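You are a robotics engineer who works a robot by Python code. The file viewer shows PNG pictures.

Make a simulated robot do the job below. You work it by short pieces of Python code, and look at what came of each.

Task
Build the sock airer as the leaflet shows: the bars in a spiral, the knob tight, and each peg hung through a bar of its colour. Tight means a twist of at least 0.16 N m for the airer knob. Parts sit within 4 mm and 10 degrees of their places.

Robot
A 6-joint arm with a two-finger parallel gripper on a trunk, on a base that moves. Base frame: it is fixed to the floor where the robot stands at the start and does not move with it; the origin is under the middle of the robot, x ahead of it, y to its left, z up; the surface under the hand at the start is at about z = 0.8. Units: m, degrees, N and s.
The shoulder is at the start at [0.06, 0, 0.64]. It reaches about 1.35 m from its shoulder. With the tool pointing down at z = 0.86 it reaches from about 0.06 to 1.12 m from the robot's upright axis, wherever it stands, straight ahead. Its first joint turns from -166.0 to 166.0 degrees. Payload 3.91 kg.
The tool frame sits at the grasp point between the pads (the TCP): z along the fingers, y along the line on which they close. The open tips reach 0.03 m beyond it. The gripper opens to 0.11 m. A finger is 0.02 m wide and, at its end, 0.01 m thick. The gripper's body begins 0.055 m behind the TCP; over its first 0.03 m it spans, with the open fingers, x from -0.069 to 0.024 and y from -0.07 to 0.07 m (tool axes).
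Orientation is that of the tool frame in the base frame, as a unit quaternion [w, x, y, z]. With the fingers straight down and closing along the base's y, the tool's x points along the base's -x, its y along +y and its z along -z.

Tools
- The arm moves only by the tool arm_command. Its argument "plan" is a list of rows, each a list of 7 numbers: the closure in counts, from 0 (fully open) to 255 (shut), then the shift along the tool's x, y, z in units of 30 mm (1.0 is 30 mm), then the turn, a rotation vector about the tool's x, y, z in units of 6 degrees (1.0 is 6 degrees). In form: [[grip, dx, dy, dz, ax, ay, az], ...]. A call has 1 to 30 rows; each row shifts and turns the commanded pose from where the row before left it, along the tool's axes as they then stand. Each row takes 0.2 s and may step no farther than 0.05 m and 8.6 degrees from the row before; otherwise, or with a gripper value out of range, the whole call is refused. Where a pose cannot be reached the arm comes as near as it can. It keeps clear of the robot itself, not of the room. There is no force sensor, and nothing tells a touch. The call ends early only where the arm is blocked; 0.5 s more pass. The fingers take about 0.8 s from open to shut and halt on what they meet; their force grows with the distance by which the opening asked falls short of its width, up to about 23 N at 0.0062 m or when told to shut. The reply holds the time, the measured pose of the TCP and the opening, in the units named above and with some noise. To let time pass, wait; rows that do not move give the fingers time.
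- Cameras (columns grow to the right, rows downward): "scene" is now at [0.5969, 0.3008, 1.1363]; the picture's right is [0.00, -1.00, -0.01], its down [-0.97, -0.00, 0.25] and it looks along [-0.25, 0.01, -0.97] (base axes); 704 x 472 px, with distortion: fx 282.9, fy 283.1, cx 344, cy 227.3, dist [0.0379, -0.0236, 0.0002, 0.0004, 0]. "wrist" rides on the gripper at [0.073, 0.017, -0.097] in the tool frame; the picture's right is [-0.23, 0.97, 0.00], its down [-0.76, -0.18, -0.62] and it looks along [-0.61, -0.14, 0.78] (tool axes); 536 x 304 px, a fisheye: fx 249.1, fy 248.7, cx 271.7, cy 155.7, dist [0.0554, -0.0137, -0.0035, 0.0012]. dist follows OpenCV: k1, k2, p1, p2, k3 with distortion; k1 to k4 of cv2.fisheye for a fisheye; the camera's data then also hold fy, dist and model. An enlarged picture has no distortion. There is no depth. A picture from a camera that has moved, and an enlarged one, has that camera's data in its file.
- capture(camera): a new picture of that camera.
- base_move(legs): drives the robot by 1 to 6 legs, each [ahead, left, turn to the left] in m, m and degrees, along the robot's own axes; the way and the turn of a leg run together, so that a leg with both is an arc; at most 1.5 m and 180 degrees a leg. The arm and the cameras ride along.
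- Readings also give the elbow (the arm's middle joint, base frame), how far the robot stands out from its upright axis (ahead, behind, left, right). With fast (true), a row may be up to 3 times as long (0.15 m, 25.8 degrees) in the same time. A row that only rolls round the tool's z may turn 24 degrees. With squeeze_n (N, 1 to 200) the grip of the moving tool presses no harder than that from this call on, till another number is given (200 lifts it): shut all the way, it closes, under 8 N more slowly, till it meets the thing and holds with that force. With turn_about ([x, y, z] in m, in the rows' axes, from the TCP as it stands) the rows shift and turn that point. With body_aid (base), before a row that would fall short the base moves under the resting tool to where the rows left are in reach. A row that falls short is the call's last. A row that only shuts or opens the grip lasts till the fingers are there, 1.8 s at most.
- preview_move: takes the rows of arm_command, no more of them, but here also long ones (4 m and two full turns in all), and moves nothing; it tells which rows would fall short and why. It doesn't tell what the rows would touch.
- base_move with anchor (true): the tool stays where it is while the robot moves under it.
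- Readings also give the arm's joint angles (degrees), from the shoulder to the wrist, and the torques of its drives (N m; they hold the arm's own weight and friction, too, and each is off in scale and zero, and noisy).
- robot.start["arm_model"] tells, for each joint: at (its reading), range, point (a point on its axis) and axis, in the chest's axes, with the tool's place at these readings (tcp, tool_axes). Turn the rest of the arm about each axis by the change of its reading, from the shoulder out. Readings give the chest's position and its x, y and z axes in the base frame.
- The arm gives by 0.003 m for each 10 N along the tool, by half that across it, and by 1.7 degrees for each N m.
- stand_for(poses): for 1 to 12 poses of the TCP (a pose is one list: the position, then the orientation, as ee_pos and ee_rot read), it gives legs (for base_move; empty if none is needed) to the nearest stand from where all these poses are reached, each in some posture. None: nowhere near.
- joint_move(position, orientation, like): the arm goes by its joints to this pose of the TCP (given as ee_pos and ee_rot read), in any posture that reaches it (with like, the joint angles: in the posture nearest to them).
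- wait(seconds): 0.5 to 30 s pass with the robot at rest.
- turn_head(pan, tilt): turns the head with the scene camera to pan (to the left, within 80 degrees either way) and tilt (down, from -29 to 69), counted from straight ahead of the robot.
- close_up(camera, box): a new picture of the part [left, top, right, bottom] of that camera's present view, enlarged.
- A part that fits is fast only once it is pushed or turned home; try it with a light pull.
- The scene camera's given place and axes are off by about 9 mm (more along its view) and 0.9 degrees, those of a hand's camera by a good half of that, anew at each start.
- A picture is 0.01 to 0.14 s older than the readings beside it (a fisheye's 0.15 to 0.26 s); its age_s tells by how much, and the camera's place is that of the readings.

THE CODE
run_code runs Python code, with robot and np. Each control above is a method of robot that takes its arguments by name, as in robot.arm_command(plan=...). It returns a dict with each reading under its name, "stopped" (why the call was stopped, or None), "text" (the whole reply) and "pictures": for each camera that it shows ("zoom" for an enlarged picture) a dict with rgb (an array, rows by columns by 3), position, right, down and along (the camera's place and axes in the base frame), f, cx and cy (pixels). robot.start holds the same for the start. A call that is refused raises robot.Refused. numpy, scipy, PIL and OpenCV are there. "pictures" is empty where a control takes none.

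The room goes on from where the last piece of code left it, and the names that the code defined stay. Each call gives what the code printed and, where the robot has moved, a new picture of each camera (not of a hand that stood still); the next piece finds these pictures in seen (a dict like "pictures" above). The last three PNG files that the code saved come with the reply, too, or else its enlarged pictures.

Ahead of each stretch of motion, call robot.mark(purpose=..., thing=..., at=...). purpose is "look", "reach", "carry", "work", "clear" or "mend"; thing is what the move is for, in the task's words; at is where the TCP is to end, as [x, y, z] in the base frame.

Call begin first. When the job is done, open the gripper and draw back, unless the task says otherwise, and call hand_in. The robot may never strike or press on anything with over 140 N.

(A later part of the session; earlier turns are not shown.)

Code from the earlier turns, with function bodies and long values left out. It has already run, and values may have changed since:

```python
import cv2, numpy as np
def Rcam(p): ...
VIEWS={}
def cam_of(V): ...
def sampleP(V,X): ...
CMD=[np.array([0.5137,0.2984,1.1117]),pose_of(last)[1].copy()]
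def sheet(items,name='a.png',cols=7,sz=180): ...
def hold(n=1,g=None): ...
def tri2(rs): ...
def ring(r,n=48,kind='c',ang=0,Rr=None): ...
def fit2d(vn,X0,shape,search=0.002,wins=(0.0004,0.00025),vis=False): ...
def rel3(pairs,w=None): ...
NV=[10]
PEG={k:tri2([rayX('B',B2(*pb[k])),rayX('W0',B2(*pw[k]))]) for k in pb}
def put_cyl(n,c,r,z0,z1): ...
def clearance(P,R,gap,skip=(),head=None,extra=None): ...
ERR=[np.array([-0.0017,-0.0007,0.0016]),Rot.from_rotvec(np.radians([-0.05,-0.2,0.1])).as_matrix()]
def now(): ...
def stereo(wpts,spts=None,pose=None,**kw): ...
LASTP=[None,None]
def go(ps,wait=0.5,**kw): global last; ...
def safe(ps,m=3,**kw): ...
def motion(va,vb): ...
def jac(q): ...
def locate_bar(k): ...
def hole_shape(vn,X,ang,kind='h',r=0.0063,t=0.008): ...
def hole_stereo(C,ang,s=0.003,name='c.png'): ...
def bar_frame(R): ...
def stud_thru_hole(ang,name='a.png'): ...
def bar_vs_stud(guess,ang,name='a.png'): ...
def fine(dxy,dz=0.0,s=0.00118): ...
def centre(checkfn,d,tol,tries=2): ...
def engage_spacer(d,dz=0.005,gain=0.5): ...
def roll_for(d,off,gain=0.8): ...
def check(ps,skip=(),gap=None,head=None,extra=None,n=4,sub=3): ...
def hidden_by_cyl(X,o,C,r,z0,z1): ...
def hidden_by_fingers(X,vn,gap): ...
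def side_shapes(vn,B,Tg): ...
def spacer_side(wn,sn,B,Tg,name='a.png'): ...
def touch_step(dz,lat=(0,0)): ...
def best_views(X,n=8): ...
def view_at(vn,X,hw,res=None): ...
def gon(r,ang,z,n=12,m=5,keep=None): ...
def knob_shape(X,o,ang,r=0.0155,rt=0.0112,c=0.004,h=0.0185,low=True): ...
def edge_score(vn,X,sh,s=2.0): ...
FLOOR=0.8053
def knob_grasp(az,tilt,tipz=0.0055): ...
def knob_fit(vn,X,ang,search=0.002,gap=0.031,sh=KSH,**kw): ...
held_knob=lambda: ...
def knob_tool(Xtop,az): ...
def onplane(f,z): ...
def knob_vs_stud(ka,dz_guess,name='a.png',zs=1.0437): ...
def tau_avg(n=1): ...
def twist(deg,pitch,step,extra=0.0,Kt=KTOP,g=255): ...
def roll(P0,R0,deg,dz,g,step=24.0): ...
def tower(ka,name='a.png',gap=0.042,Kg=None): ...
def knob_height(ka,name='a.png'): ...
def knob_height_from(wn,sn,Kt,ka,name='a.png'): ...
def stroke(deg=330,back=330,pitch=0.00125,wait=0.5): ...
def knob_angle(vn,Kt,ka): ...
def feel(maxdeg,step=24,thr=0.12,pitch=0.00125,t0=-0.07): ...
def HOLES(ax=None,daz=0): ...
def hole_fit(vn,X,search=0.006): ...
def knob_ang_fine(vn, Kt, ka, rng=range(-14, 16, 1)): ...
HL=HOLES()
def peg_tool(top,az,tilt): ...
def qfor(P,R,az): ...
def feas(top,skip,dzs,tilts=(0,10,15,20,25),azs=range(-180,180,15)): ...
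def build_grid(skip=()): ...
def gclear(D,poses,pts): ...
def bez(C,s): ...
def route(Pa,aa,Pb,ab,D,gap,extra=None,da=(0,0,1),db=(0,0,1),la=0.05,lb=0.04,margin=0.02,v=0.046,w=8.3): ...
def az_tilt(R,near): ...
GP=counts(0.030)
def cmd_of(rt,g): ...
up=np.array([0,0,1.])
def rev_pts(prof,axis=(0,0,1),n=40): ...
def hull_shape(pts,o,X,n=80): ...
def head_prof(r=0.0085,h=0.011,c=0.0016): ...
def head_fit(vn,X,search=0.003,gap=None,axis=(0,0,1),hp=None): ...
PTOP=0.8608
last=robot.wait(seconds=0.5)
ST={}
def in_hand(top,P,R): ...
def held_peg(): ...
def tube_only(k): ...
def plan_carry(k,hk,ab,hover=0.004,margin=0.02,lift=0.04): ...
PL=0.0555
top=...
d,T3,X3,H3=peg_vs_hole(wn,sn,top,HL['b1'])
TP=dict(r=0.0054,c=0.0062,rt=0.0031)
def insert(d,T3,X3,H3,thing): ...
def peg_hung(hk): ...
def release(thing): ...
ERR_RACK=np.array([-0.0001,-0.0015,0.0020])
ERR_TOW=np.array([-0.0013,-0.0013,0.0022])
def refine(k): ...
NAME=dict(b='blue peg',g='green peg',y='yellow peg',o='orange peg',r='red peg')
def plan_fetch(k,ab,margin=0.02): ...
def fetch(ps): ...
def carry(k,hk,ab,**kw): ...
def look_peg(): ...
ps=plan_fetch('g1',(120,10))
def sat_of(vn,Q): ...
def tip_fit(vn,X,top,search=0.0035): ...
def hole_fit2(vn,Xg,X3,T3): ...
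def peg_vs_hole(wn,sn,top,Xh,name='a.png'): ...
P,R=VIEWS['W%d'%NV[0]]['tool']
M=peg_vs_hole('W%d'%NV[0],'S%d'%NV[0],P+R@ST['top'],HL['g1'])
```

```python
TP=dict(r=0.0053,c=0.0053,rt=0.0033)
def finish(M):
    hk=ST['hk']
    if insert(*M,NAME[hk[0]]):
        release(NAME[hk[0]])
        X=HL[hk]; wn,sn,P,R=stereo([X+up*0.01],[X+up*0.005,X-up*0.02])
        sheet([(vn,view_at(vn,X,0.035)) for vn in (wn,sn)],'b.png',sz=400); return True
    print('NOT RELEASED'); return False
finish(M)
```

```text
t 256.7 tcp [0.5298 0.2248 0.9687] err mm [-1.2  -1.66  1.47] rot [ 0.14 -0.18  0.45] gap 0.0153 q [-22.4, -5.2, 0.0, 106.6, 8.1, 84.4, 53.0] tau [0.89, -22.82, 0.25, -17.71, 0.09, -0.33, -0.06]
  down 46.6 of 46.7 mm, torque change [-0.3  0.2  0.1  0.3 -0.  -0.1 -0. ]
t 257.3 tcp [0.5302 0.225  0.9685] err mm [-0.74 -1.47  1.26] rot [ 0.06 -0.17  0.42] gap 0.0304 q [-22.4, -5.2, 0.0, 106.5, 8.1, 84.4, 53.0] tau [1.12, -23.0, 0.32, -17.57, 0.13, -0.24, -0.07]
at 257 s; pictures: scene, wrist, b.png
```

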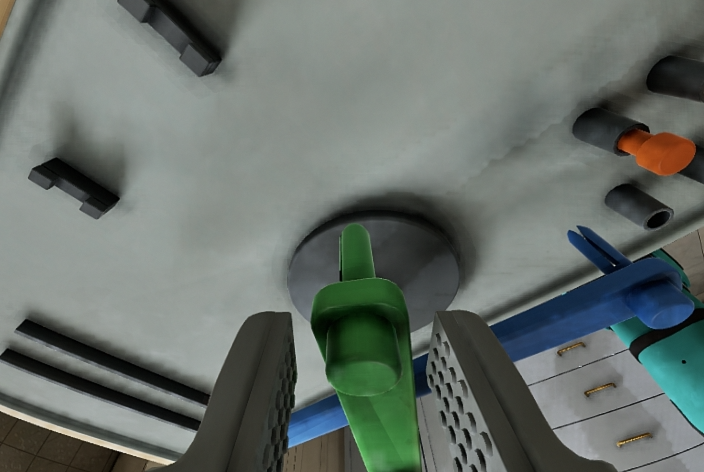

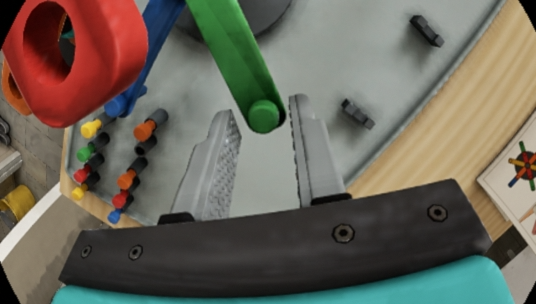

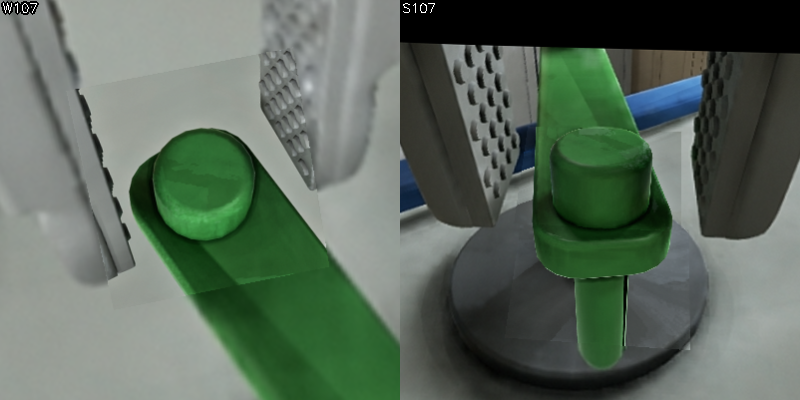

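```python
for k,xy in dict(r1=(0.4868,-0.0187),b2=(0.4943,-0.0576),g2=(0.4159,0.0092),r2=(0.4234,-0.030),y2=(0.4310,-0.069)).items():
    PEG[k]=np.r_[xy,PTOP]; put_cyl('peg'+k,PEG[k],0.009,FLOOR,PTOP)
ERR_RACK=np.array([-0.0003,-0.0018,0.0020]); ERR_TOW=np.array([-0.0013,-0.0013,0.0016])
M=None
ps=plan_fetch('b2',(122,10))
if ps:
    fetch(ps); M=carry('b2','b0',(250,10),hover=0.005,margin=0.025)
```

```text
route 0.30 m, 8 rows, top z 0.988, clearance [14. 40. 50. 50. 50. 41. 32. 26.]
  clearance [(('finger', 'barg'), (4.7, 0)), (('finger', 'hungg1'), (5.1, 0)), (('finger', 'pegb2'), (5.3, 10)), (('finger', 'stemg1'), (10.0, 0))]
  rows 12 q min [-23. -12.   0. 105.   7.  76.  45.] max [ 11.  -5.   0. 121.   8.  86.  56.]
t 261.0 tcp [ 0.498  -0.0617  0.8815] err mm [ 0.97 -2.01  1.91] rot [ 0.06 -0.17  0.36] gap 0.0154 q [11.4, -10.8, 0.0, 121.1, 7.5, 76.5, 44.3] tau [0.81, -15.77, 0.73, -17.24, 0.09, -0.27, -0.07]
  off aim mm [ 1.3 -0.2 -0.1]
  peg top in tool [ 1.7  0.  21.4]
  route 0.61 m, 17 rows, top z 1.085, clearance [11. 37. 50. 50. 50. 50. 42. 40. 30. 32. 37. 34. 34. 33. 24. 27. 17.]
  clearance [(('held', 'barb'), (5.0, 19)), (('held', 'pegr1'), (6.9, 3)), (('finger', 'pegr1'), (16.3, 0)), (('finger', 'tubeb2'), (16.4, 0))]
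  rows 20 q min [-51. -12.   0.  90.  -3.  78. -19.] max [ 11.   0.   0. 120.   7. 101.  45.]
t 266.7 tcp [0.4038 0.4026 0.9806] err mm [-0.95 -2.22  1.28] rot [-0.1  -0.17  0.36] gap 0.0154 q [-50.9, -3.1, 0.0, 103.2, -3.4, 89.3, -18.9] tau [1.11, -25.14, 0.3, -17.98, 0.0, -0.27, -0.11]
  top [0.4021 0.398  0.9594] tip-top mm [  0.8  -0.4 -56.7] hole - listed [-1.   0.1 -0.7] | hole - tip mm [-2.27  0.86 -3.72] misfit [0.06, 0.06]
at 267 s; pictures: scene, wrist, a.png
```

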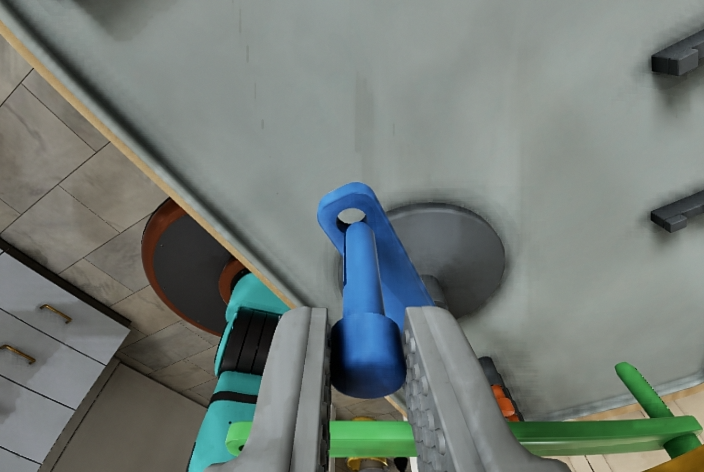

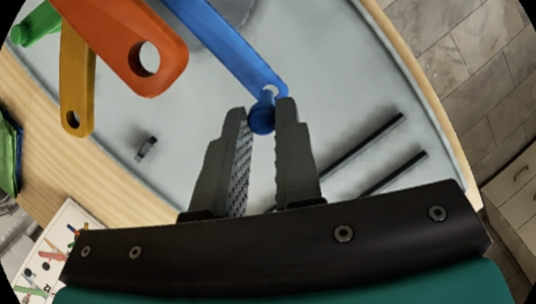

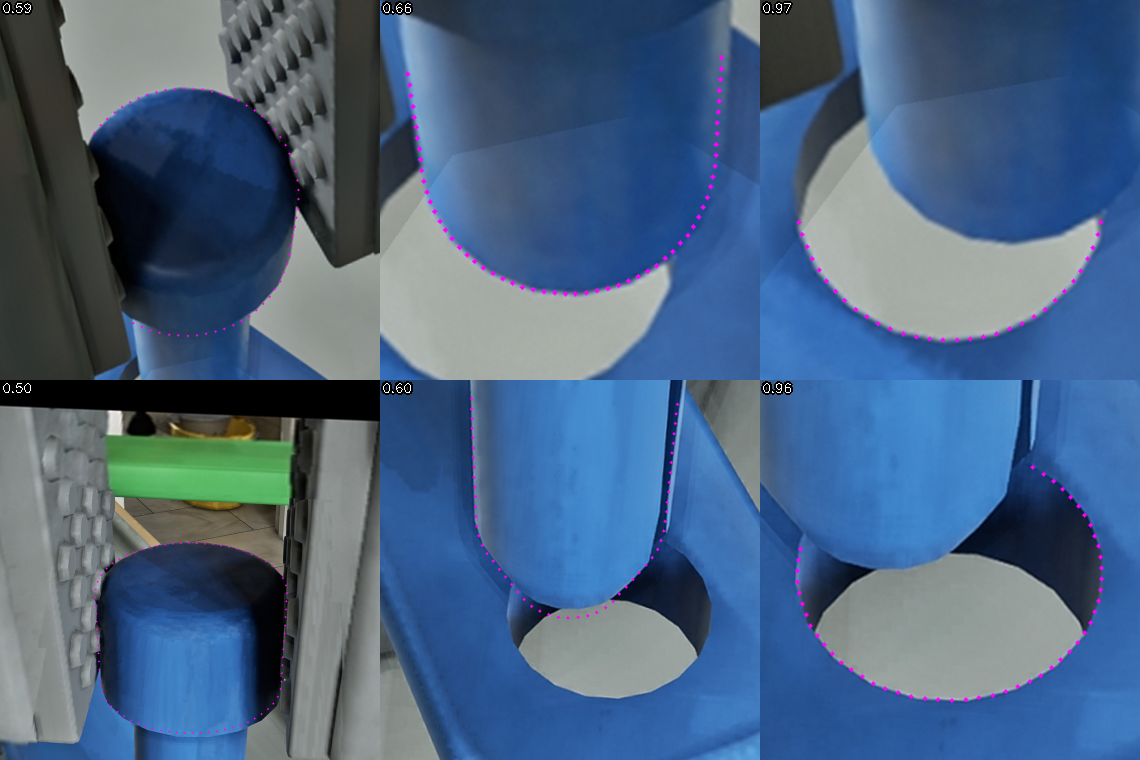

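```python
M=(M[0]*[1.1,1.1,1],)+M[1:]
finish(M)
```

```text
t 268.4 tcp [0.4007 0.4034 0.9329] err mm [-2.24 -2.1   1.26] rot [-0.1  -0.16  0.35] gap 0.0154 q [-51.2, -2.6, 0.0, 107.7, -3.4, 84.3, -18.3] tau [0.81, -25.82, 0.25, -17.13, -0.05, -0.27, -0.09]
  down 47.8 of 47.7 mm, torque change [-0.3 -0.7 -0.   0.9 -0.   0.   0. ]
t 268.9 tcp [0.4012 0.4032 0.9326] err mm [-1.78 -2.25  0.98] rot [-0.13 -0.1   0.4 ] gap 0.0305 q [-51.1, -2.6, 0.0, 107.7, -3.4, 84.3, -18.4] tau [1.01, -25.79, 0.36, -17.62, -0.05, -0.19, -0.07]
at 269 s; pictures: scene, wrist, b.png
```

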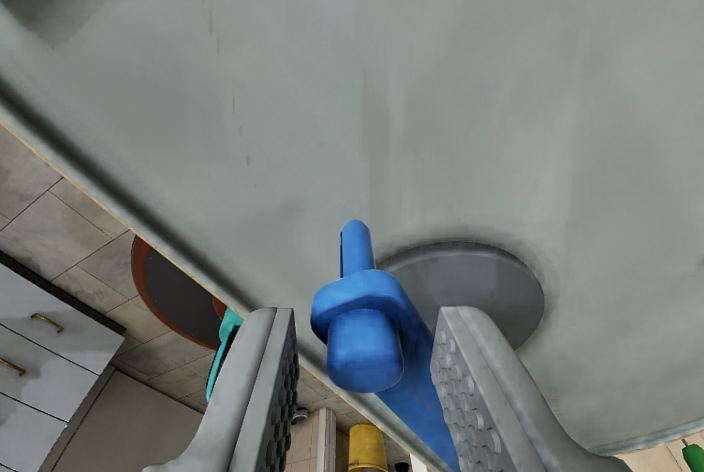

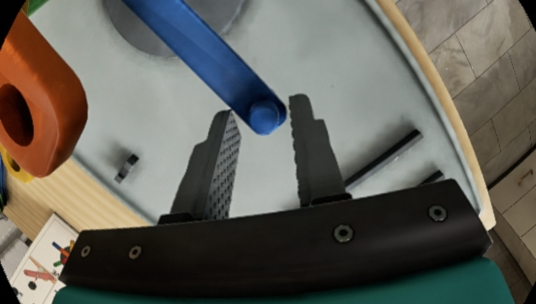

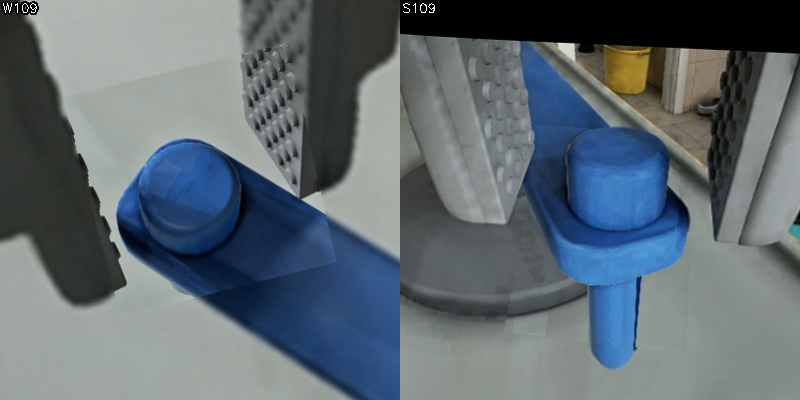

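```python
for k in HL: HL[k]=HL[k]+[-0.0008,-0.0002,0]
def best_az(top,tilt,azs,skip,dzs=(0,0.025,0.05)):
    out=[]
    for az in azs:
        P,R=peg_tool(top,az,tilt); c=min([x for dz in dzs for x in clearance(P+up*dz,R,0.03,skip=skip)]+[(30,'','')]); out.append((az,c[0],c[1][:1]+'/'+c[2]))
    print(out)
best_az(PEG['g2'],10,range(250,325,10),('pegg2',))
best_az(HL['g0']+up*0.012,10,range(300,360,10),(('finger','barg'),))
```

```text
[(250, 13.6, 'f/pegy1'), (260, 16.6, 'f/pegy1'), (270, 15.6, 'h/hungb1'), (280, 11.5, 'h/hungb1'), (290, 16.6, 'h/barb'), (300, 17.1, 'f/pegy1'), (310, 14.2, 'f/pegy1'), (320, 10.4, 'f/pegy1')]
[(300, 16.6, 'p/barr'), (310, 17.7, 'p/barr'), (320, 20.1, 'p/barr'), (330, 21.2, 'w/barr'), (340, 20.7, 'w/barr'), (350, 20.3, 'w/barr')]
at 269 s; pictures: none, as the robot has not moved
```

```python
M=None
ps=plan_fetch('g2',(296,10),margin=0.025)
if ps:
    fetch(ps); M=carry('g2','g0',(320,10),hover=0.005,margin=0.022,lift=0.052)
```

```text
route 0.54 m, 13 rows, top z 1.019, clearance [21. 29. 25. 27. 27. 25. 26. 35. 27. 35. 49. 33. 27.]
  clearance [(('finger', 'hungb0'), (5.4, 0)), (('finger', 'pegg2'), (5.6, 15)), (('finger', 'barb'), (5.7, 0)), (('finger', 'stemb0'), (10.2, 0))]
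  rows 17 q min [ -56.  -30.    0.  106.  -10.   70. -105.] max [ -8.  -2.   0. 131.  -3.  95. -18.]
t 273.6 tcp [0.4142 0.0123 0.8814] err mm [ 0.03 -2.83  1.76] rot [-0.13 -0.12  0.38] gap 0.0155 q [-7.7, -23.7, 0.0, 130.9, -10.3, 69.8, -105.2] tau [0.86, -2.0, 0.45, -16.76, 0.22, -0.43, -0.11]
  off aim mm [ 0.3 -1.  -0.2]
  peg top in tool [-0.2  0.  20.9]
  route 0.36 m, 9 rows, top z 1.031, clearance [28. 48. 43. 49. 27. 22. 31. 20. 17.]
  clearance [(('held', 'barg'), (5.0, 11)), (('held', 'pegy1'), (15.2, 2)), (('finger', 'tubeg2'), (16.6, 0)), (('finger', 'pegy1'), (17.2, 0))]
  rows 12 q min [ -56.  -29.    0.  112.  -10.   71. -106.] max [ -8. -18.   0. 130. -10.  90. -81.]
t 276.9 tcp [0.3129 0.3114 1.0167] err mm [-1.72 -2.37  1.46] rot [ 0.05 -0.29  0.28] gap 0.0155 q [-56.2, -18.8, 0.0, 113.3, -10.1, 86.5, -83.1] tau [1.15, -8.2, 0.33, -17.79, -0.13, -0.2, -0.07]
  top [0.315  0.3102 0.9957] tip-top mm [  0.3  -1.4 -56.5] hole - listed [-0.3  0.6 -0.2] | hole - tip mm [ 0.33  2.07 -3.75] misfit [0.01, 0.01]
at 277 s; pictures: scene, wrist, a.png
```

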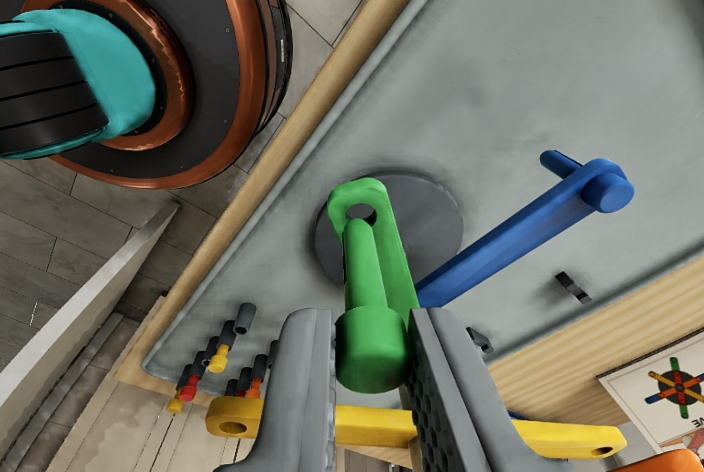

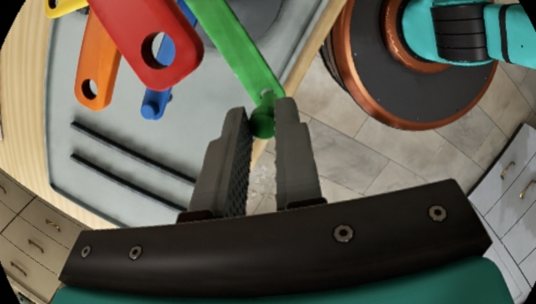

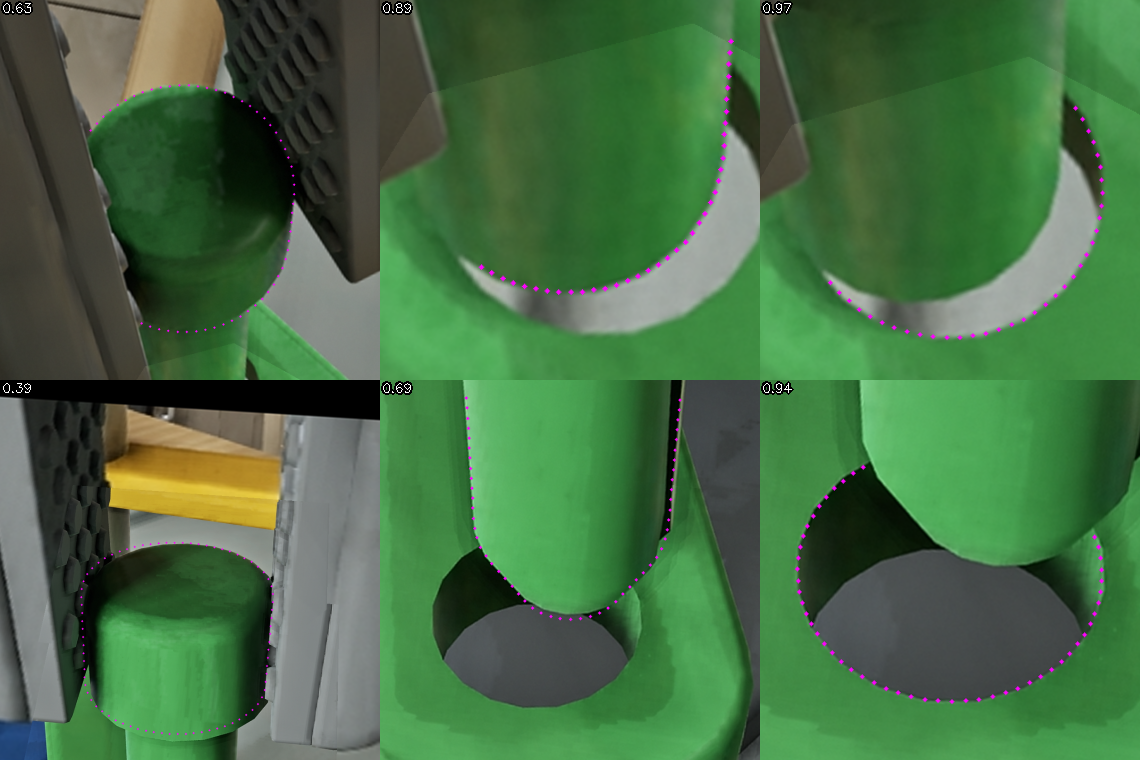

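```python
M=(M[0]*[1.1,1.1,1],)+M[1:]
finish(M)
best_az(PEG['y2'],0,range(240,325,15),('pegy2',))
best_az(PEG['y1'],0,list(range(60,150,15))+list(range(240,340,15)),('pegy1',))
best_az(HL['y0']+up*0.012,0,range(135,360,15),(('finger','bary'),))
best_az(HL['y1']+up*0.012,0,list(range(60,170,15))+list(range(300,385,15)),(('finger','bary'),))
```

```text
t 278.5 tcp [0.3135 0.3124 0.9678] err mm [-1.49 -2.77  0.52] rot [ 0.03 -0.24  0.28] gap 0.0155 q [-56.2, -18.5, 0.0, 118.2, -10.2, 81.4, -82.1] tau [0.76, -8.81, 0.46, -17.52, -0.13, -0.37, -0.11]
  down 48.9 of 48.0 mm, torque change [-0.4 -0.6  0.1  0.3  0.  -0.2 -0. ]
t 279.1 tcp [0.313  0.3125 0.9678] err mm [-2.03 -2.64  0.6 ] rot [ 0.02 -0.19  0.28] gap 0.0298 q [-56.3, -18.5, 0.0, 118.2, -10.2, 81.5, -82.1] tau [1.19, -8.47, 0.45, -18.0, -0.02, -0.3, -0.09]
[(240, 10.7, 'f/pegr2'), (255, 16.4, 'f/pegr2'), (270, 20.6, 'f/pegr2'), (285, 22.8, 'f/pegr2'), (300, 18.4, 'f/pegr2'), (315, 13.7, 'f/pegr2')]
[(60, 18.0, 'f/tubeg1'), (75, 21.8, 'f/tubeg1'), (90, 23.3, 'w/baro'), (105, 23.0, 'w/baro'), (120, 23.6, 'f/tubeg2'), (135, 20.1, 'f/tubeg2'), (240, 1.8, 'h/hungb1'), (255, 3.2, 'h/hungb1'), (270, 0.3, 'h/hungb1'), (285, 6.9, 'h/hungb1'), (300, 23.6, 'f/tubeg2'), (315, 20.1, 'f/tubeg2'), (330, 16.5, 'f/tubeg2')]
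[(135, 13.8, 'h/barr'), (150, 12.8, 'p/knob'), (165, 16.0, 'p/barr'), (180, 15.1, 'p/barr'), (195, 15.8, 'p/barr'), (210, 18.4, 'w/knob'), (225, 18.4, 'w/knob'), (240, 18.4, 'w/knob'), (255, 18.4, 'w/knob'), (270, 20.9, 'p/knob'), (285, 12.9, 'p/knob'), (300, 16.1, 'p/barr'), (315, 15.1, 'p/barr'), (330, 12.8, 'p/knob'), (345, 16.0, 'p/barr')]
[(60, 18.4, 'w/knob'), (75, 18.4, 'w/knob'), (90, 21.8, 'p/knob'), (105, 14.3, 'p/knob'), (120, 16.6, 'p/barr'), (135, 15.4, 'p/barr'), (150, 14.2, 'p/knob'), (165, 16.4, 'p/barr'), (300, 1.9, 'h/barr'), (315, 15.1, 'h/barr'), (330, 14.2, 'p/knob'), (345, 16.4, 'p/barr'), (360, 15.4, 'p/barr'), (375, 16.2, 'p/barr')]
at 279 s; pictures: scene, wrist, b.png
```

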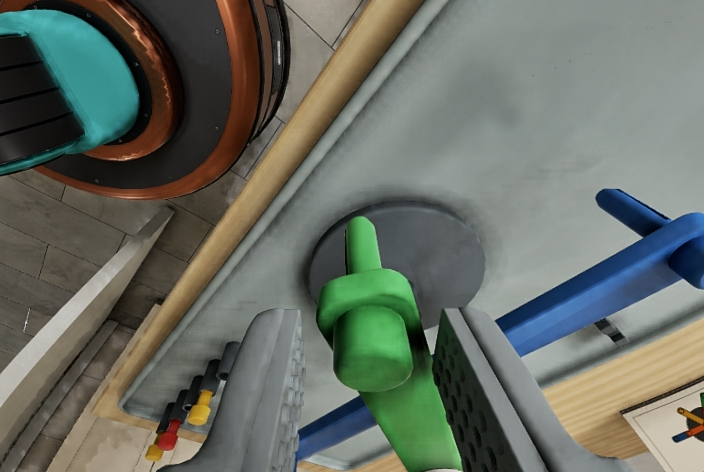

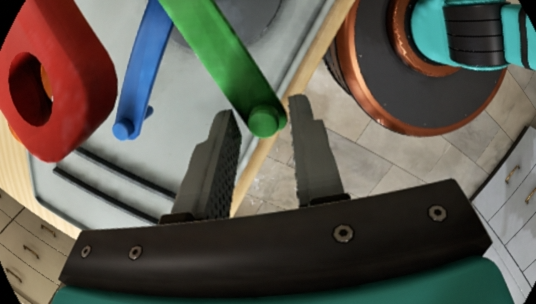

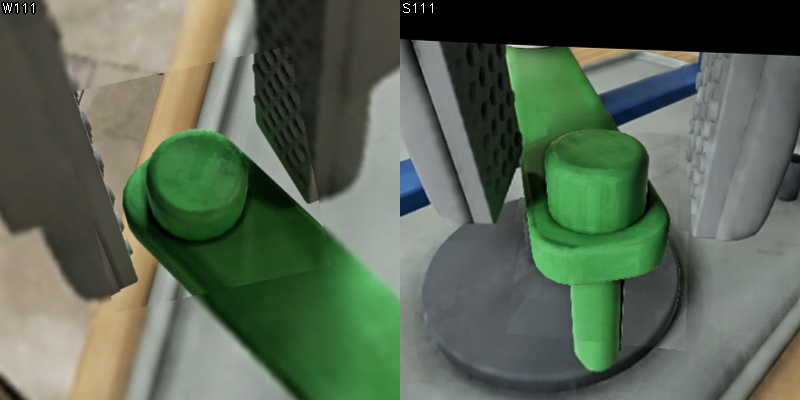

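```python
ERR_RACK=np.array([0.0002,-0.0023,0.0019]); ERR_TOW=np.array([-0.0013,-0.0018,0.0014])
M=None
ps=plan_fetch('y2',(278,10),margin=0.025)
if ps:
    fetch(ps); M=carry('y2','y0',(215,10),hover=0.005,margin=0.025,lift=0.052)
```

```text
route 0.44 m, 11 rows, top z 1.027, clearance [21. 28. 25. 30. 50. 45. 50. 50. 50. 33. 28.]
  clearance [(('finger', 'barg'), (4.4, 0)), (('finger', 'hungg0'), (4.8, 0)), (('finger', 'pegy2'), (5.8, 13)), (('finger', 'stemg0'), (9.2, 0))]
  rows 15 q min [ -56.  -29.    0.  116.  -10.   70. -103.] max [  4. -18.   0. 129. -10.  89. -82.]
t 282.8 tcp [ 0.43   -0.0638  0.8813] err mm [-0.18 -1.66  1.59] rot [0.04 0.03 0.53] gap 0.016 q [4.5, -21.0, 0.0, 129.1, -10.4, 70.0, -99.4] tau [1.16, -5.69, 0.56, -17.45, -0.01, -0.3, -0.1]
  off aim mm [-0.4  0.6 -0.3]
  peg top in tool [ 1.6  0.  21.1]
  route 0.46 m, 11 rows, top z 1.067, clearance [28. 50. 45. 36. 28. 38. 31. 24. 35. 19. 17.]
  clearance [(('held', 'bary'), (5.0, 13)), (('held', 'pegr2'), (15.0, 2)), (('finger', 'tubey2'), (16.4, 0)), (('held', 'rimR'), (17.4, 0))]
  rows 14 q min [ -37.  -22.    0.   92.  -10.   71. -100.] max [  4.  -1.   0. 128.   0.  99.   2.]
t 287.0 tcp [0.4966 0.332  1.0535] err mm [-2.9  -1.19  2.19] rot [-0.15 -0.22  0.26] gap 0.0159 q [-37.2, -1.3, 0.0, 93.7, 0.2, 97.5, 2.3] tau [1.25, -27.01, 0.34, -17.71, 0.07, -0.2, -0.12]
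  top [0.4932 0.3301 1.032 ] tip-top mm [ -0.9   0.7 -55.6] hole - listed [ 0.2  0.5 -0.4] | hole - tip mm [ 1.88 -1.93 -5.13] misfit [0.15, 0.15]
at 287 s; pictures: scene, wrist, a.png
```

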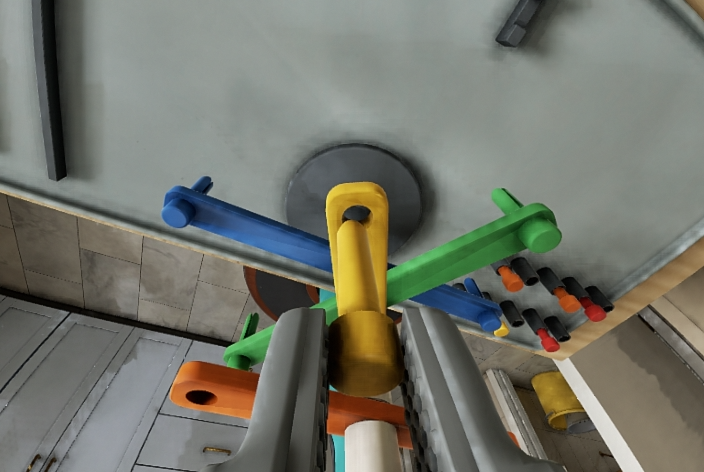

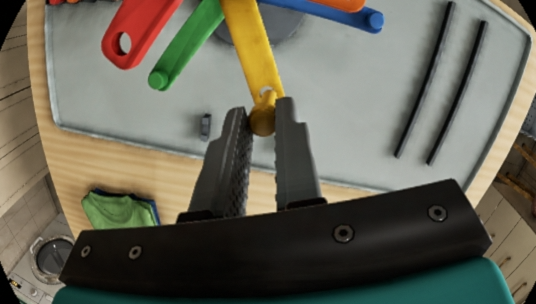

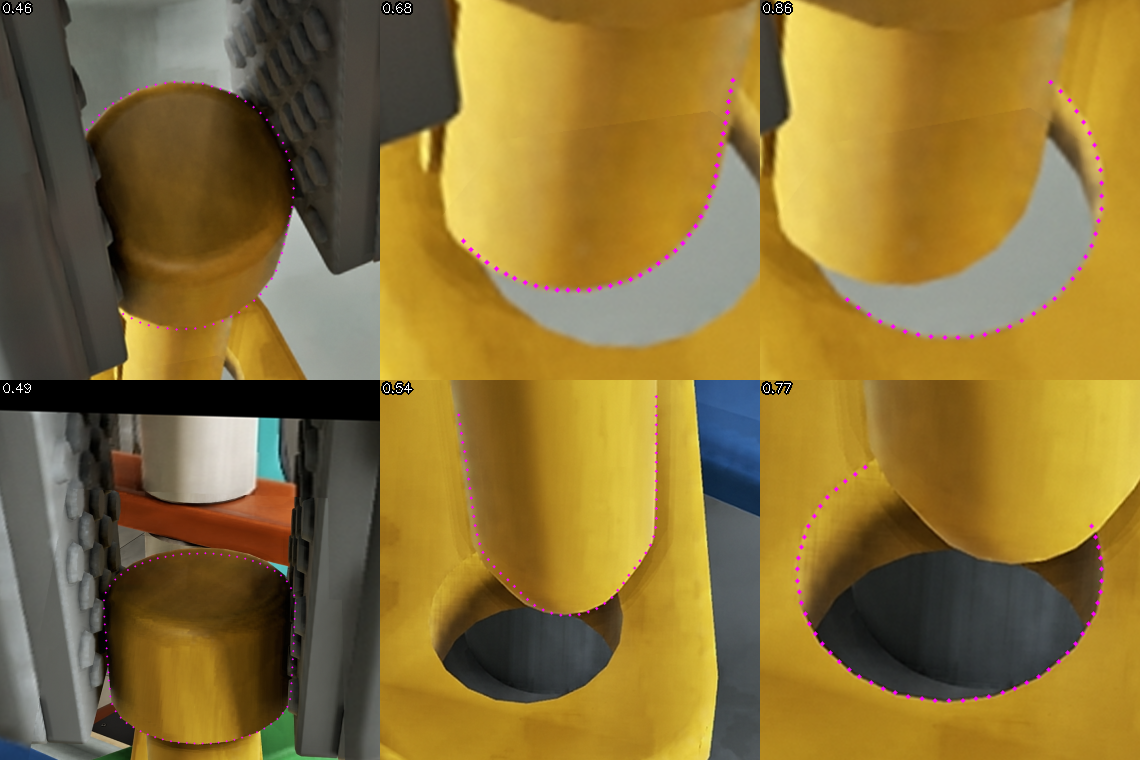

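```python
M=(M[0]*[1.1,1.1,1],)+M[1:]
finish(M)
best_az(PEG['y1'],10,list(range(90,165,10)),('pegy1',))
best_az(HL['y1']+up*0.012,10,list(range(60,130,10)),(('finger','bary'),))
```

```text
t 288.6 tcp [0.4993 0.3303 1.0051] err mm [-1.61 -1.36  2.14] rot [-0.12 -0.18  0.22] gap 0.0159 q [-37.0, -1.2, 0.0, 98.7, 0.1, 92.5, 2.0] tau [0.9, -27.97, 0.59, -17.52, 0.07, -0.25, -0.03]
  down 48.4 of 48.3 mm, torque change [-0.4 -1.   0.2  0.2  0.  -0.   0.1]
t 289.2 tcp [0.4994 0.3297 1.0054] err mm [-1.52 -1.9   2.44] rot [-0.17 -0.13  0.22] gap 0.0304 q [-36.9, -1.2, 0.0, 98.7, 0.1, 92.5, 1.9] tau [0.68, -26.98, 0.18, -17.75, 0.03, -0.18, -0.06]
[(90, 26.1, 'f/tubeg2'), (100, 28.6, 'f/tubeg2'), (110, 26.5, 'f/tubeg2'), (120, 24.2, 'f/tubeg2'), (130, 22.0, 'f/tubeg2'), (140, 19.3, 'f/tubeg2'), (150, 16.9, 'f/tubeg2'), (160, 15.6, 'f/tubeg2')]
[(60, 30, '/'), (70, 30, '/'), (80, 30, '/'), (90, 30, '/'), (100, 26.7, 'p/knob'), (110, 20.3, 'p/knob'), (120, 18.1, 'p/knob')]
at 289 s; pictures: scene, wrist, b.png
```

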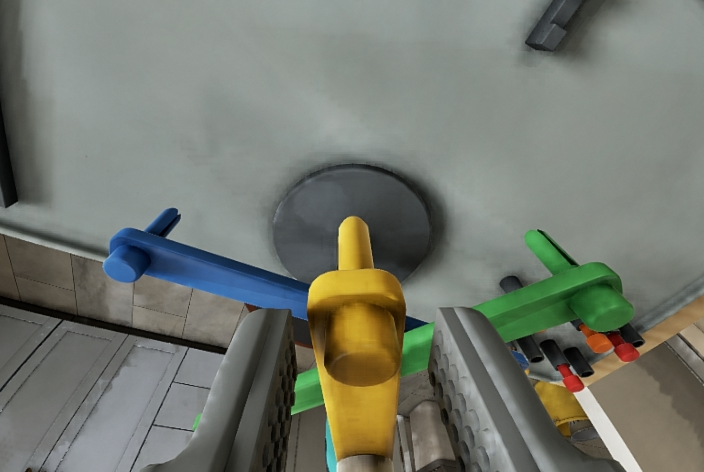

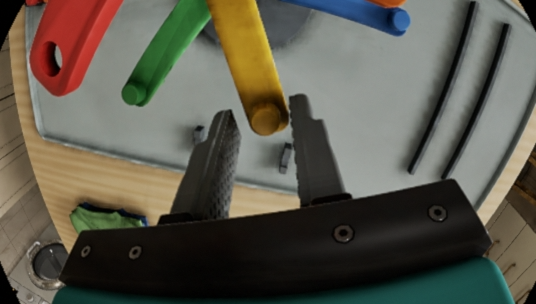

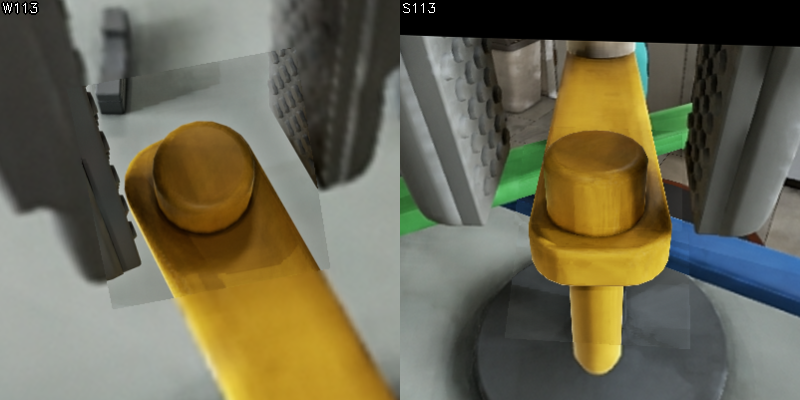

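```python
M=None
ps=plan_fetch('y1',(132,10),margin=0.025)
if ps:
    fetch(ps); M=carry('y1','y1',(88,10),hover=0.005,margin=0.025,lift=0.048)
```

```text
route 0.36 m, 12 rows, top z 1.027, clearance [13. 27. 27. 25. 28. 25. 34. 41. 26. 31. 43. 44.]
  clearance [(('finger', 'hungy0'), (2.9, 0)), (('finger', 'bary'), (4.1, 0)), (('finger', 'pegy1'), (5.2, 14)), (('finger', 'stemy0'), (8.1, 0))]
  rows 16 q min [-37. -20.   0.  97.   0.  78.   2.] max [ -3.  -1.   0. 129.   8.  94.  50.]
t 293.8 tcp [0.4112 0.0437 0.8808] err mm [-0.01 -3.48  1.08] rot [ 0.09 -0.14  0.24] gap 0.0157 q [-2.6, -20.0, 0.0, 128.5, 7.9, 77.9, 48.5] tau [0.4, -5.27, 0.3, -16.26, 0.31, -0.23, -0.08]
  off aim mm [-0.2 -1.2 -0.8]
  peg top in tool [ 1.7  0.  20.6]
  route 0.23 m, 7 rows, top z 1.067, clearance [48. 49. 49. 36. 29. 20. 17.]
  clearance [(('held', 'bary'), (5.0, 9)), (('finger', 'tubey1'), (16.2, 0)), (('finger', 'tubeg2'), (23.4, 0)), (('finger', 'tubeg1'), (23.7, 0))]
  rows 10 q min [-31. -25.   0. 113.   8.  79.  49.] max [ -3. -20.   0. 127.  10.  88. 123.]
t 296.8 tcp [0.3466 0.2047 1.0513] err mm [-1.58 -2.43  0.46] rot [-0.02 -0.11  0.6 ] gap 0.0155 q [-30.8, -25.6, 0.0, 114.2, 8.4, 86.0, 122.2] tau [1.22, -1.06, 0.32, -17.9, 0.14, -0.43, -0.11]
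  top [0.3472 0.2104 1.0315] tip-top mm [ -0.3  -0.3 -55.2] hole - listed [ 0.2 -0.3  0.9] | hole - tip mm [ 0.36  0.22 -3.81] misfit [0.21, 0.21]
at 297 s; pictures: scene, wrist, a.png
```

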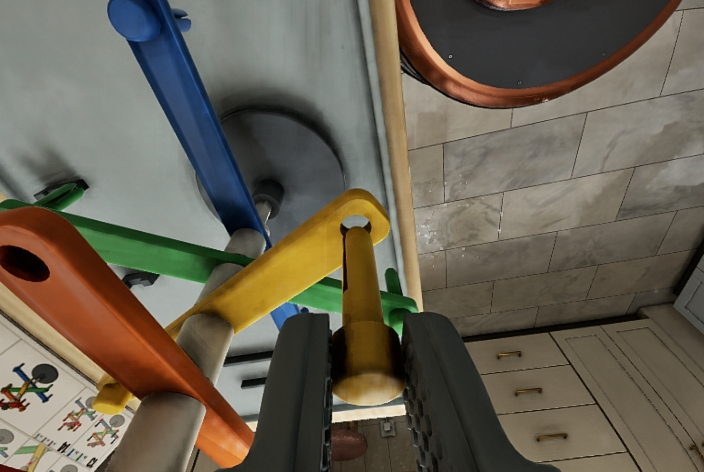

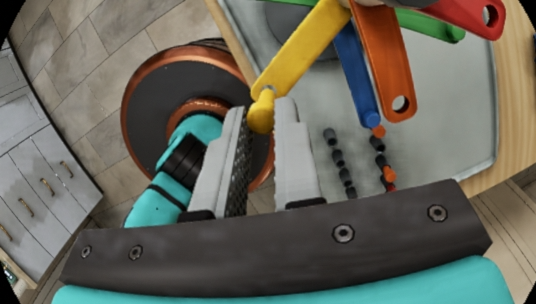

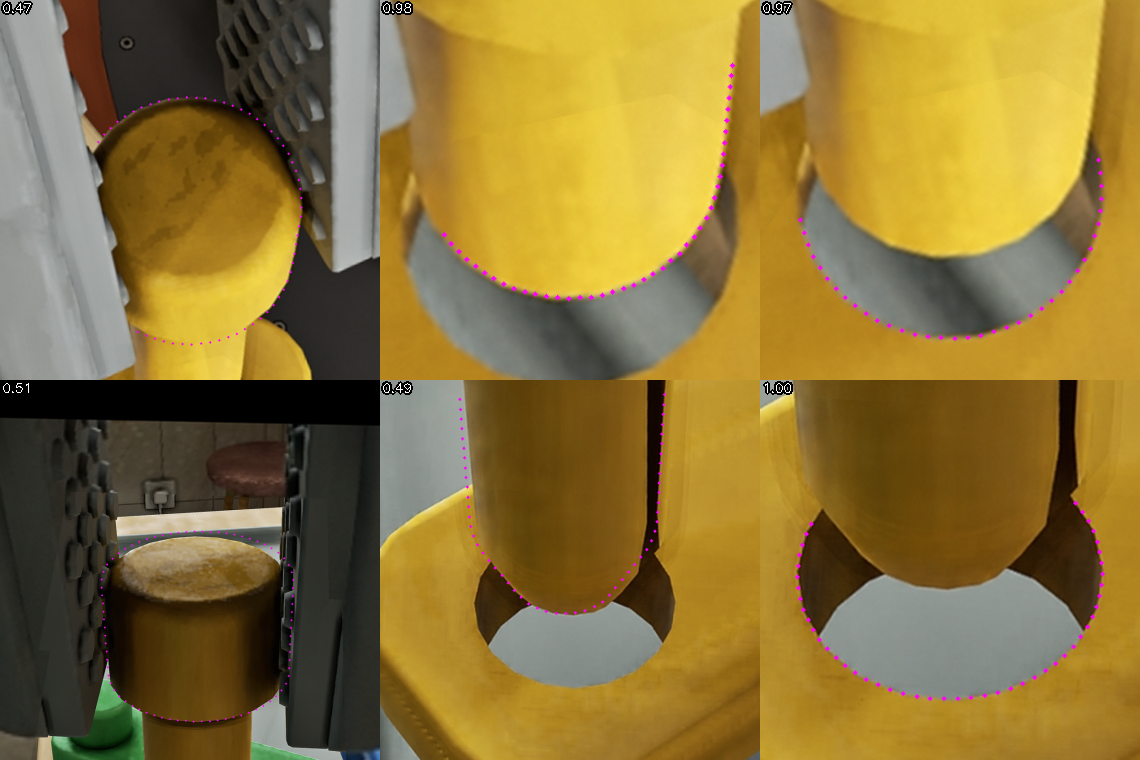

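```python
finish(M)
def plan_fetch(k,ab,margin=0.02):
    e0=LASTP[0]-CMD[0]; ERR[0]=ERR_RACK.copy(); D=build_grid(('peg'+k,)); P,R=LASTP; aa=(az_tilt(R,ST['az'])[0],ST['tilt'])
    Pg,Rg=peg_tool(PEG[k],*ab); P1=P+up*0.023
    rt=route(P1,aa,Pg+up*0.026,ab,D,0.030,la=0.025,lb=0.03,margin=margin)
    rt=rt[:-1]+[(Pg+up*0.022,Rg),(Pg+up*0.006,Rg),(Pg,Rg),(Pg,Rg)]
    ps=cmd_of(rt,GP); n=len(ps); ps=[(p+(ERR[0]-e0)*max(0,1-(i+1)/4),r,g) for i,(p,r,g) in enumerate(ps)]
    ps=[(CMD[0]+up*0.023,CMD[1].copy(),GP)]+ps
    ok=safe(ps,m=2,gap=0.030); ST['next']=(k,ab,Pg)
    return ps+[(ps[-1][0],ps[-1][1],255)] if ok else None
best_az(PEG['o1'],10,list(range(50,175,10)),('pego1',))
best_az(PEG['o2'],10,list(range(80,175,10)),('pego2',))
best_az(HL['o1']+up*0.012,10,list(range(60,170,15)),(('finger','baro'),))
best_az(HL['o0']+up*0.012,10,list(range(150,260,15)),(('finger','baro'),))
```

```text
t 298.4 tcp [0.3473 0.2049 1.0043] err mm [-1.05 -2.35  0.91] rot [ 0.04 -0.09  0.61] gap 0.0155 q [-30.7, -25.9, 0.0, 119.4, 8.5, 81.2, 121.4] tau [0.81, -1.82, 0.53, -18.03, 0.06, -0.48, -0.03]
  down 47.0 of 47.5 mm, torque change [-0.4 -0.8  0.2 -0.1 -0.1 -0.   0.1]
t 298.9 tcp [0.347  0.2049 1.0044] err mm [-1.33 -2.35  1.01] rot [ 0.04 -0.05  0.61] gap 0.0303 q [-30.7, -25.9, 0.0, 119.4, 8.5, 81.3, 121.4] tau [1.05, -1.05, 0.3, -18.15, 0.18, -0.42, -0.11]
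[(50, 3.0, 'f/barb'), (60, 6.2, 'f/barb'), (70, 10.3, 'f/barb'), (80, 15.0, 'f/barb'), (90, 18.4, 'w/baro'), (100, 5.4, 'w/baro'), (110, 5.4, 'w/baro'), (120, 5.7, 'w/baro'), (130, 3.0, 'w/baro'), (140, 1.1, 'w/baro'), (150, 4.5, 'w/baro'), (160, 10.0, 'f/barb'), (170, 7.2, 'f/barb')]
[(80, 17.5, 'f/pegr1'), (90, 20.3, 'f/pegr1'), (100, 23.4, 'f/pegr1'), (110, 20.9, 'f/pegr1'), (120, 18.0, 'f/pegr1'), (130, 15.1, 'f/pegr1'), (140, 11.1, 'f/pegr1'), (150, 7.1, 'f/pegr1'), (160, 4.5, 'f/pegr1'), (170, 4.0, 'f/pegr1')]
[(60, 30, '/'), (75, 30, '/'), (90, 30, '/'), (105, 29.3, 'f/barr'), (120, 24.5, 'f/barr'), (135, 21.5, 'f/barr'), (150, 20.8, 'f/barr'), (165, 20.1, 'f/barr')]
[(150, 7.6, 'h/barr'), (165, 20.0, 'f/barr'), (180, 20.3, 'f/barr'), (195, 22.8, 'f/barr'), (210, 26.6, 'f/knob'), (225, 30, '/'), (240, 30, '/'), (255, 30, '/')]
at 299 s; pictures: scene, wrist, b.png
```

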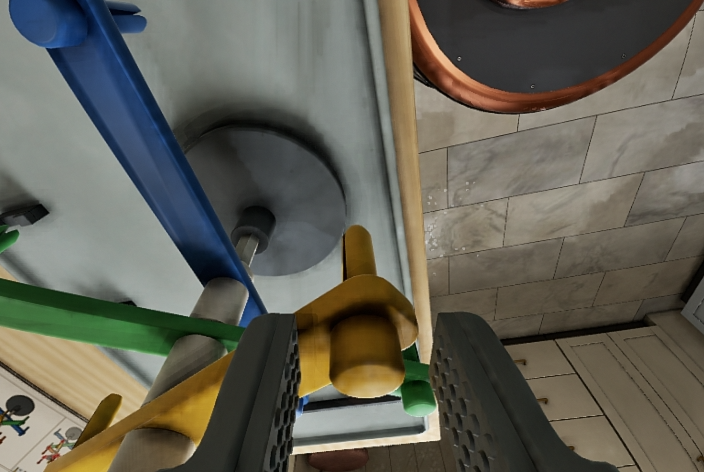

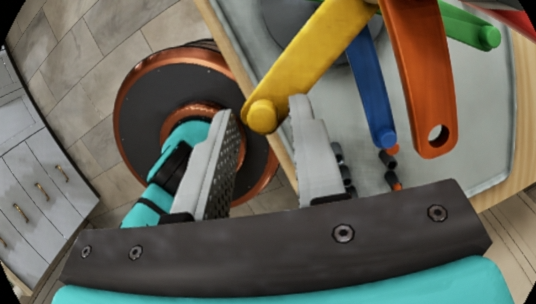

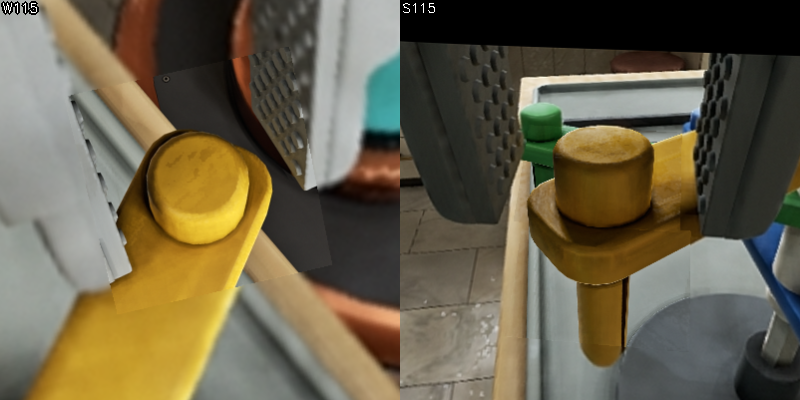

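```python
for t in (10,15,20):
    print(t); best_az(PEG['o1'],t,list(range(70,115,8)),('pego1',),dzs=np.arange(0,0.13,0.01))
```

```text
10
[(70, 10.3, 'f/barb'), (78, 13.7, 'f/barb'), (86, 16.7, 'f/barb'), (94, 13.1, 'w/baro'), (102, 4.2, 'w/baro'), (110, 5.4, 'w/baro')]
15
[(70, 11.2, 'f/barb'), (78, 13.8, 'f/barb'), (86, 16.8, 'f/barb'), (94, 20.1, 'f/barb'), (102, 19.9, 'w/baro'), (110, 20.8, 'w/baro')]
20
[(70, 11.5, 'f/barb'), (78, 14.1, 'f/barb'), (86, 17.1, 'f/barb'), (94, 19.2, 'h/pego2'), (102, 19.0, 'h/pego2'), (110, 19.4, 'h/pego2')]
at 299 s; pictures: none, as the robot has not moved
```

```python
ERR_RACK=np.array([0.0002,-0.0023,0.0017])
M=None
ps=plan_fetch('o1',(92,15),margin=0.025)
if ps:
    fetch(ps); M=carry('o1','o1',(92,15),hover=0.005,margin=0.022,lift=0.045)
```

```text
route 0.23 m, 6 rows, top z 1.023, clearance [20. 31. 42. 27. 22. 21.]
  clearance [(('finger', 'hungy1'), (4.5, 0)), (('finger', 'pego1'), (5.5, 8)), (('finger', 'bary'), (6.3, 0)), (('finger', 'stemy1'), (9.7, 0))]
  rows 10 q min [-31. -26.   0. 117.   8.  70.  89.] max [ -6. -16.   0. 126.  16.  84. 123.]
t 301.6 tcp [0.4648 0.0929 0.8817] err mm [ 0.54 -1.58  1.44] rot [ 0.19 -0.11  0.37] gap 0.016 q [-5.6, -16.5, 0.0, 126.2, 16.0, 70.0, 87.9] tau [1.08, -10.35, 0.45, -17.19, 0.27, -0.3, -0.04]
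  off aim mm [ 0.3  0.7 -0.3]
  peg top in tool [ 0.6  0.  21.8]
  route 0.22 m, 6 rows, top z 1.105, clearance [24. 26. 39. 28. 21. 17.]
  clearance [(('held', 'baro'), (5.0, 8)), (('finger', 'tubeo1'), (16.4, 0)), (('finger', 'barb'), (18.7, 2)), (('held', 'barb'), (19.3, 3))]
  rows 9 q min [-20. -19.   0. 105.  14.  71.  89.] max [ -6. -17.   0. 125.  16.  90. 108.]
t 304.4 tcp [0.4331 0.187  1.0883] err mm [-0.41 -2.87  0.55] rot [ 0.12 -0.13  0.37] gap 0.0159 q [-19.7, -18.9, 0.0, 106.3, 14.4, 87.9, 107.6] tau [1.04, -8.05, 0.59, -17.47, 0.28, -0.41, -0.08]
  top [0.4334 0.1932 1.0674] tip-top mm [ -0.7   0.2 -55.4] hole - listed [ 0.5 -0.8  1. ] | hole - tip mm [-0.11  0.04 -3.27] misfit [0.04, 0.04]
at 304 s; pictures: scene, wrist, a.png
```

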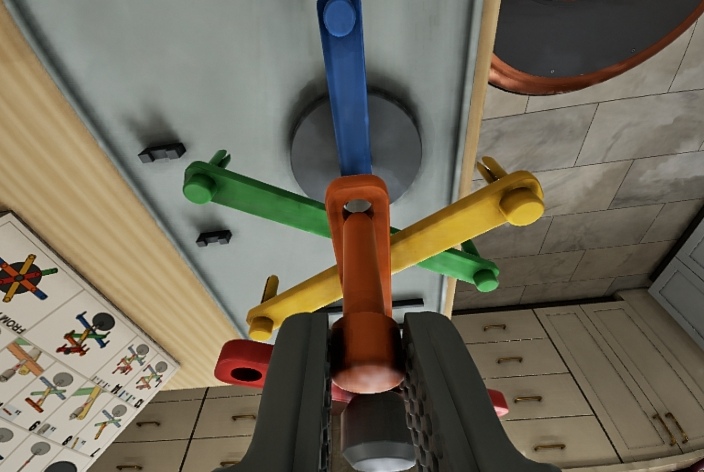

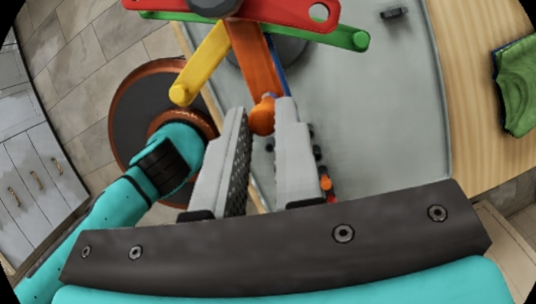

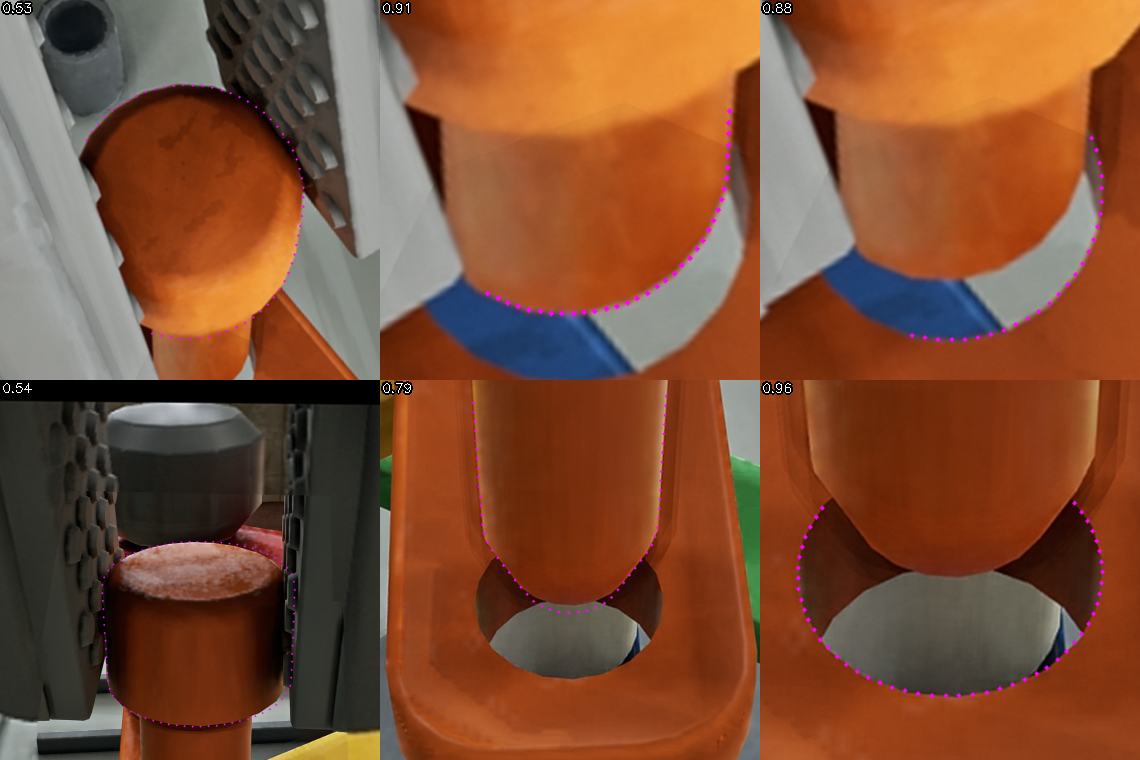

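```python
finish(M)
Kb=np.array([0.4205,0.2695,1.046]); wn,sn,P,R=stereo([Kb],[Kb,Kb-up*0.012,Kb+up*0.015])
print(cam_of(VIEWS[sn])['position'])
sheet([(vn,view_at(vn,Kb,0.03)) for vn in (sn,)],'c.png',sz=700)
```

```text
t 305.8 tcp [0.4329 0.1881 1.0416] err mm [-0.26 -1.85  1.02] rot [ 0.14 -0.09  0.33] gap 0.0159 q [-19.8, -19.3, 0.0, 111.5, 14.4, 83.3, 106.5] tau [0.82, -8.79, 0.28, -17.64, 0.24, -0.49, 0.0]
  down 46.7 of 47.1 mm, torque change [-0.2 -0.7 -0.3 -0.2 -0.  -0.1  0.1]
t 306.3 tcp [0.4329 0.1883 1.0416] err mm [-0.27 -1.73  0.99] rot [ 0.12 -0.04  0.33] gap 0.0306 q [-19.8, -19.3, 0.0, 111.5, 14.4, 83.3, 106.5] tau [1.02, -8.07, 0.52, -17.98, 0.28, -0.41, -0.08]
[0.4406 0.1323 1.0463]
at 306 s; pictures: scene, wrist, b.png, c.png
```

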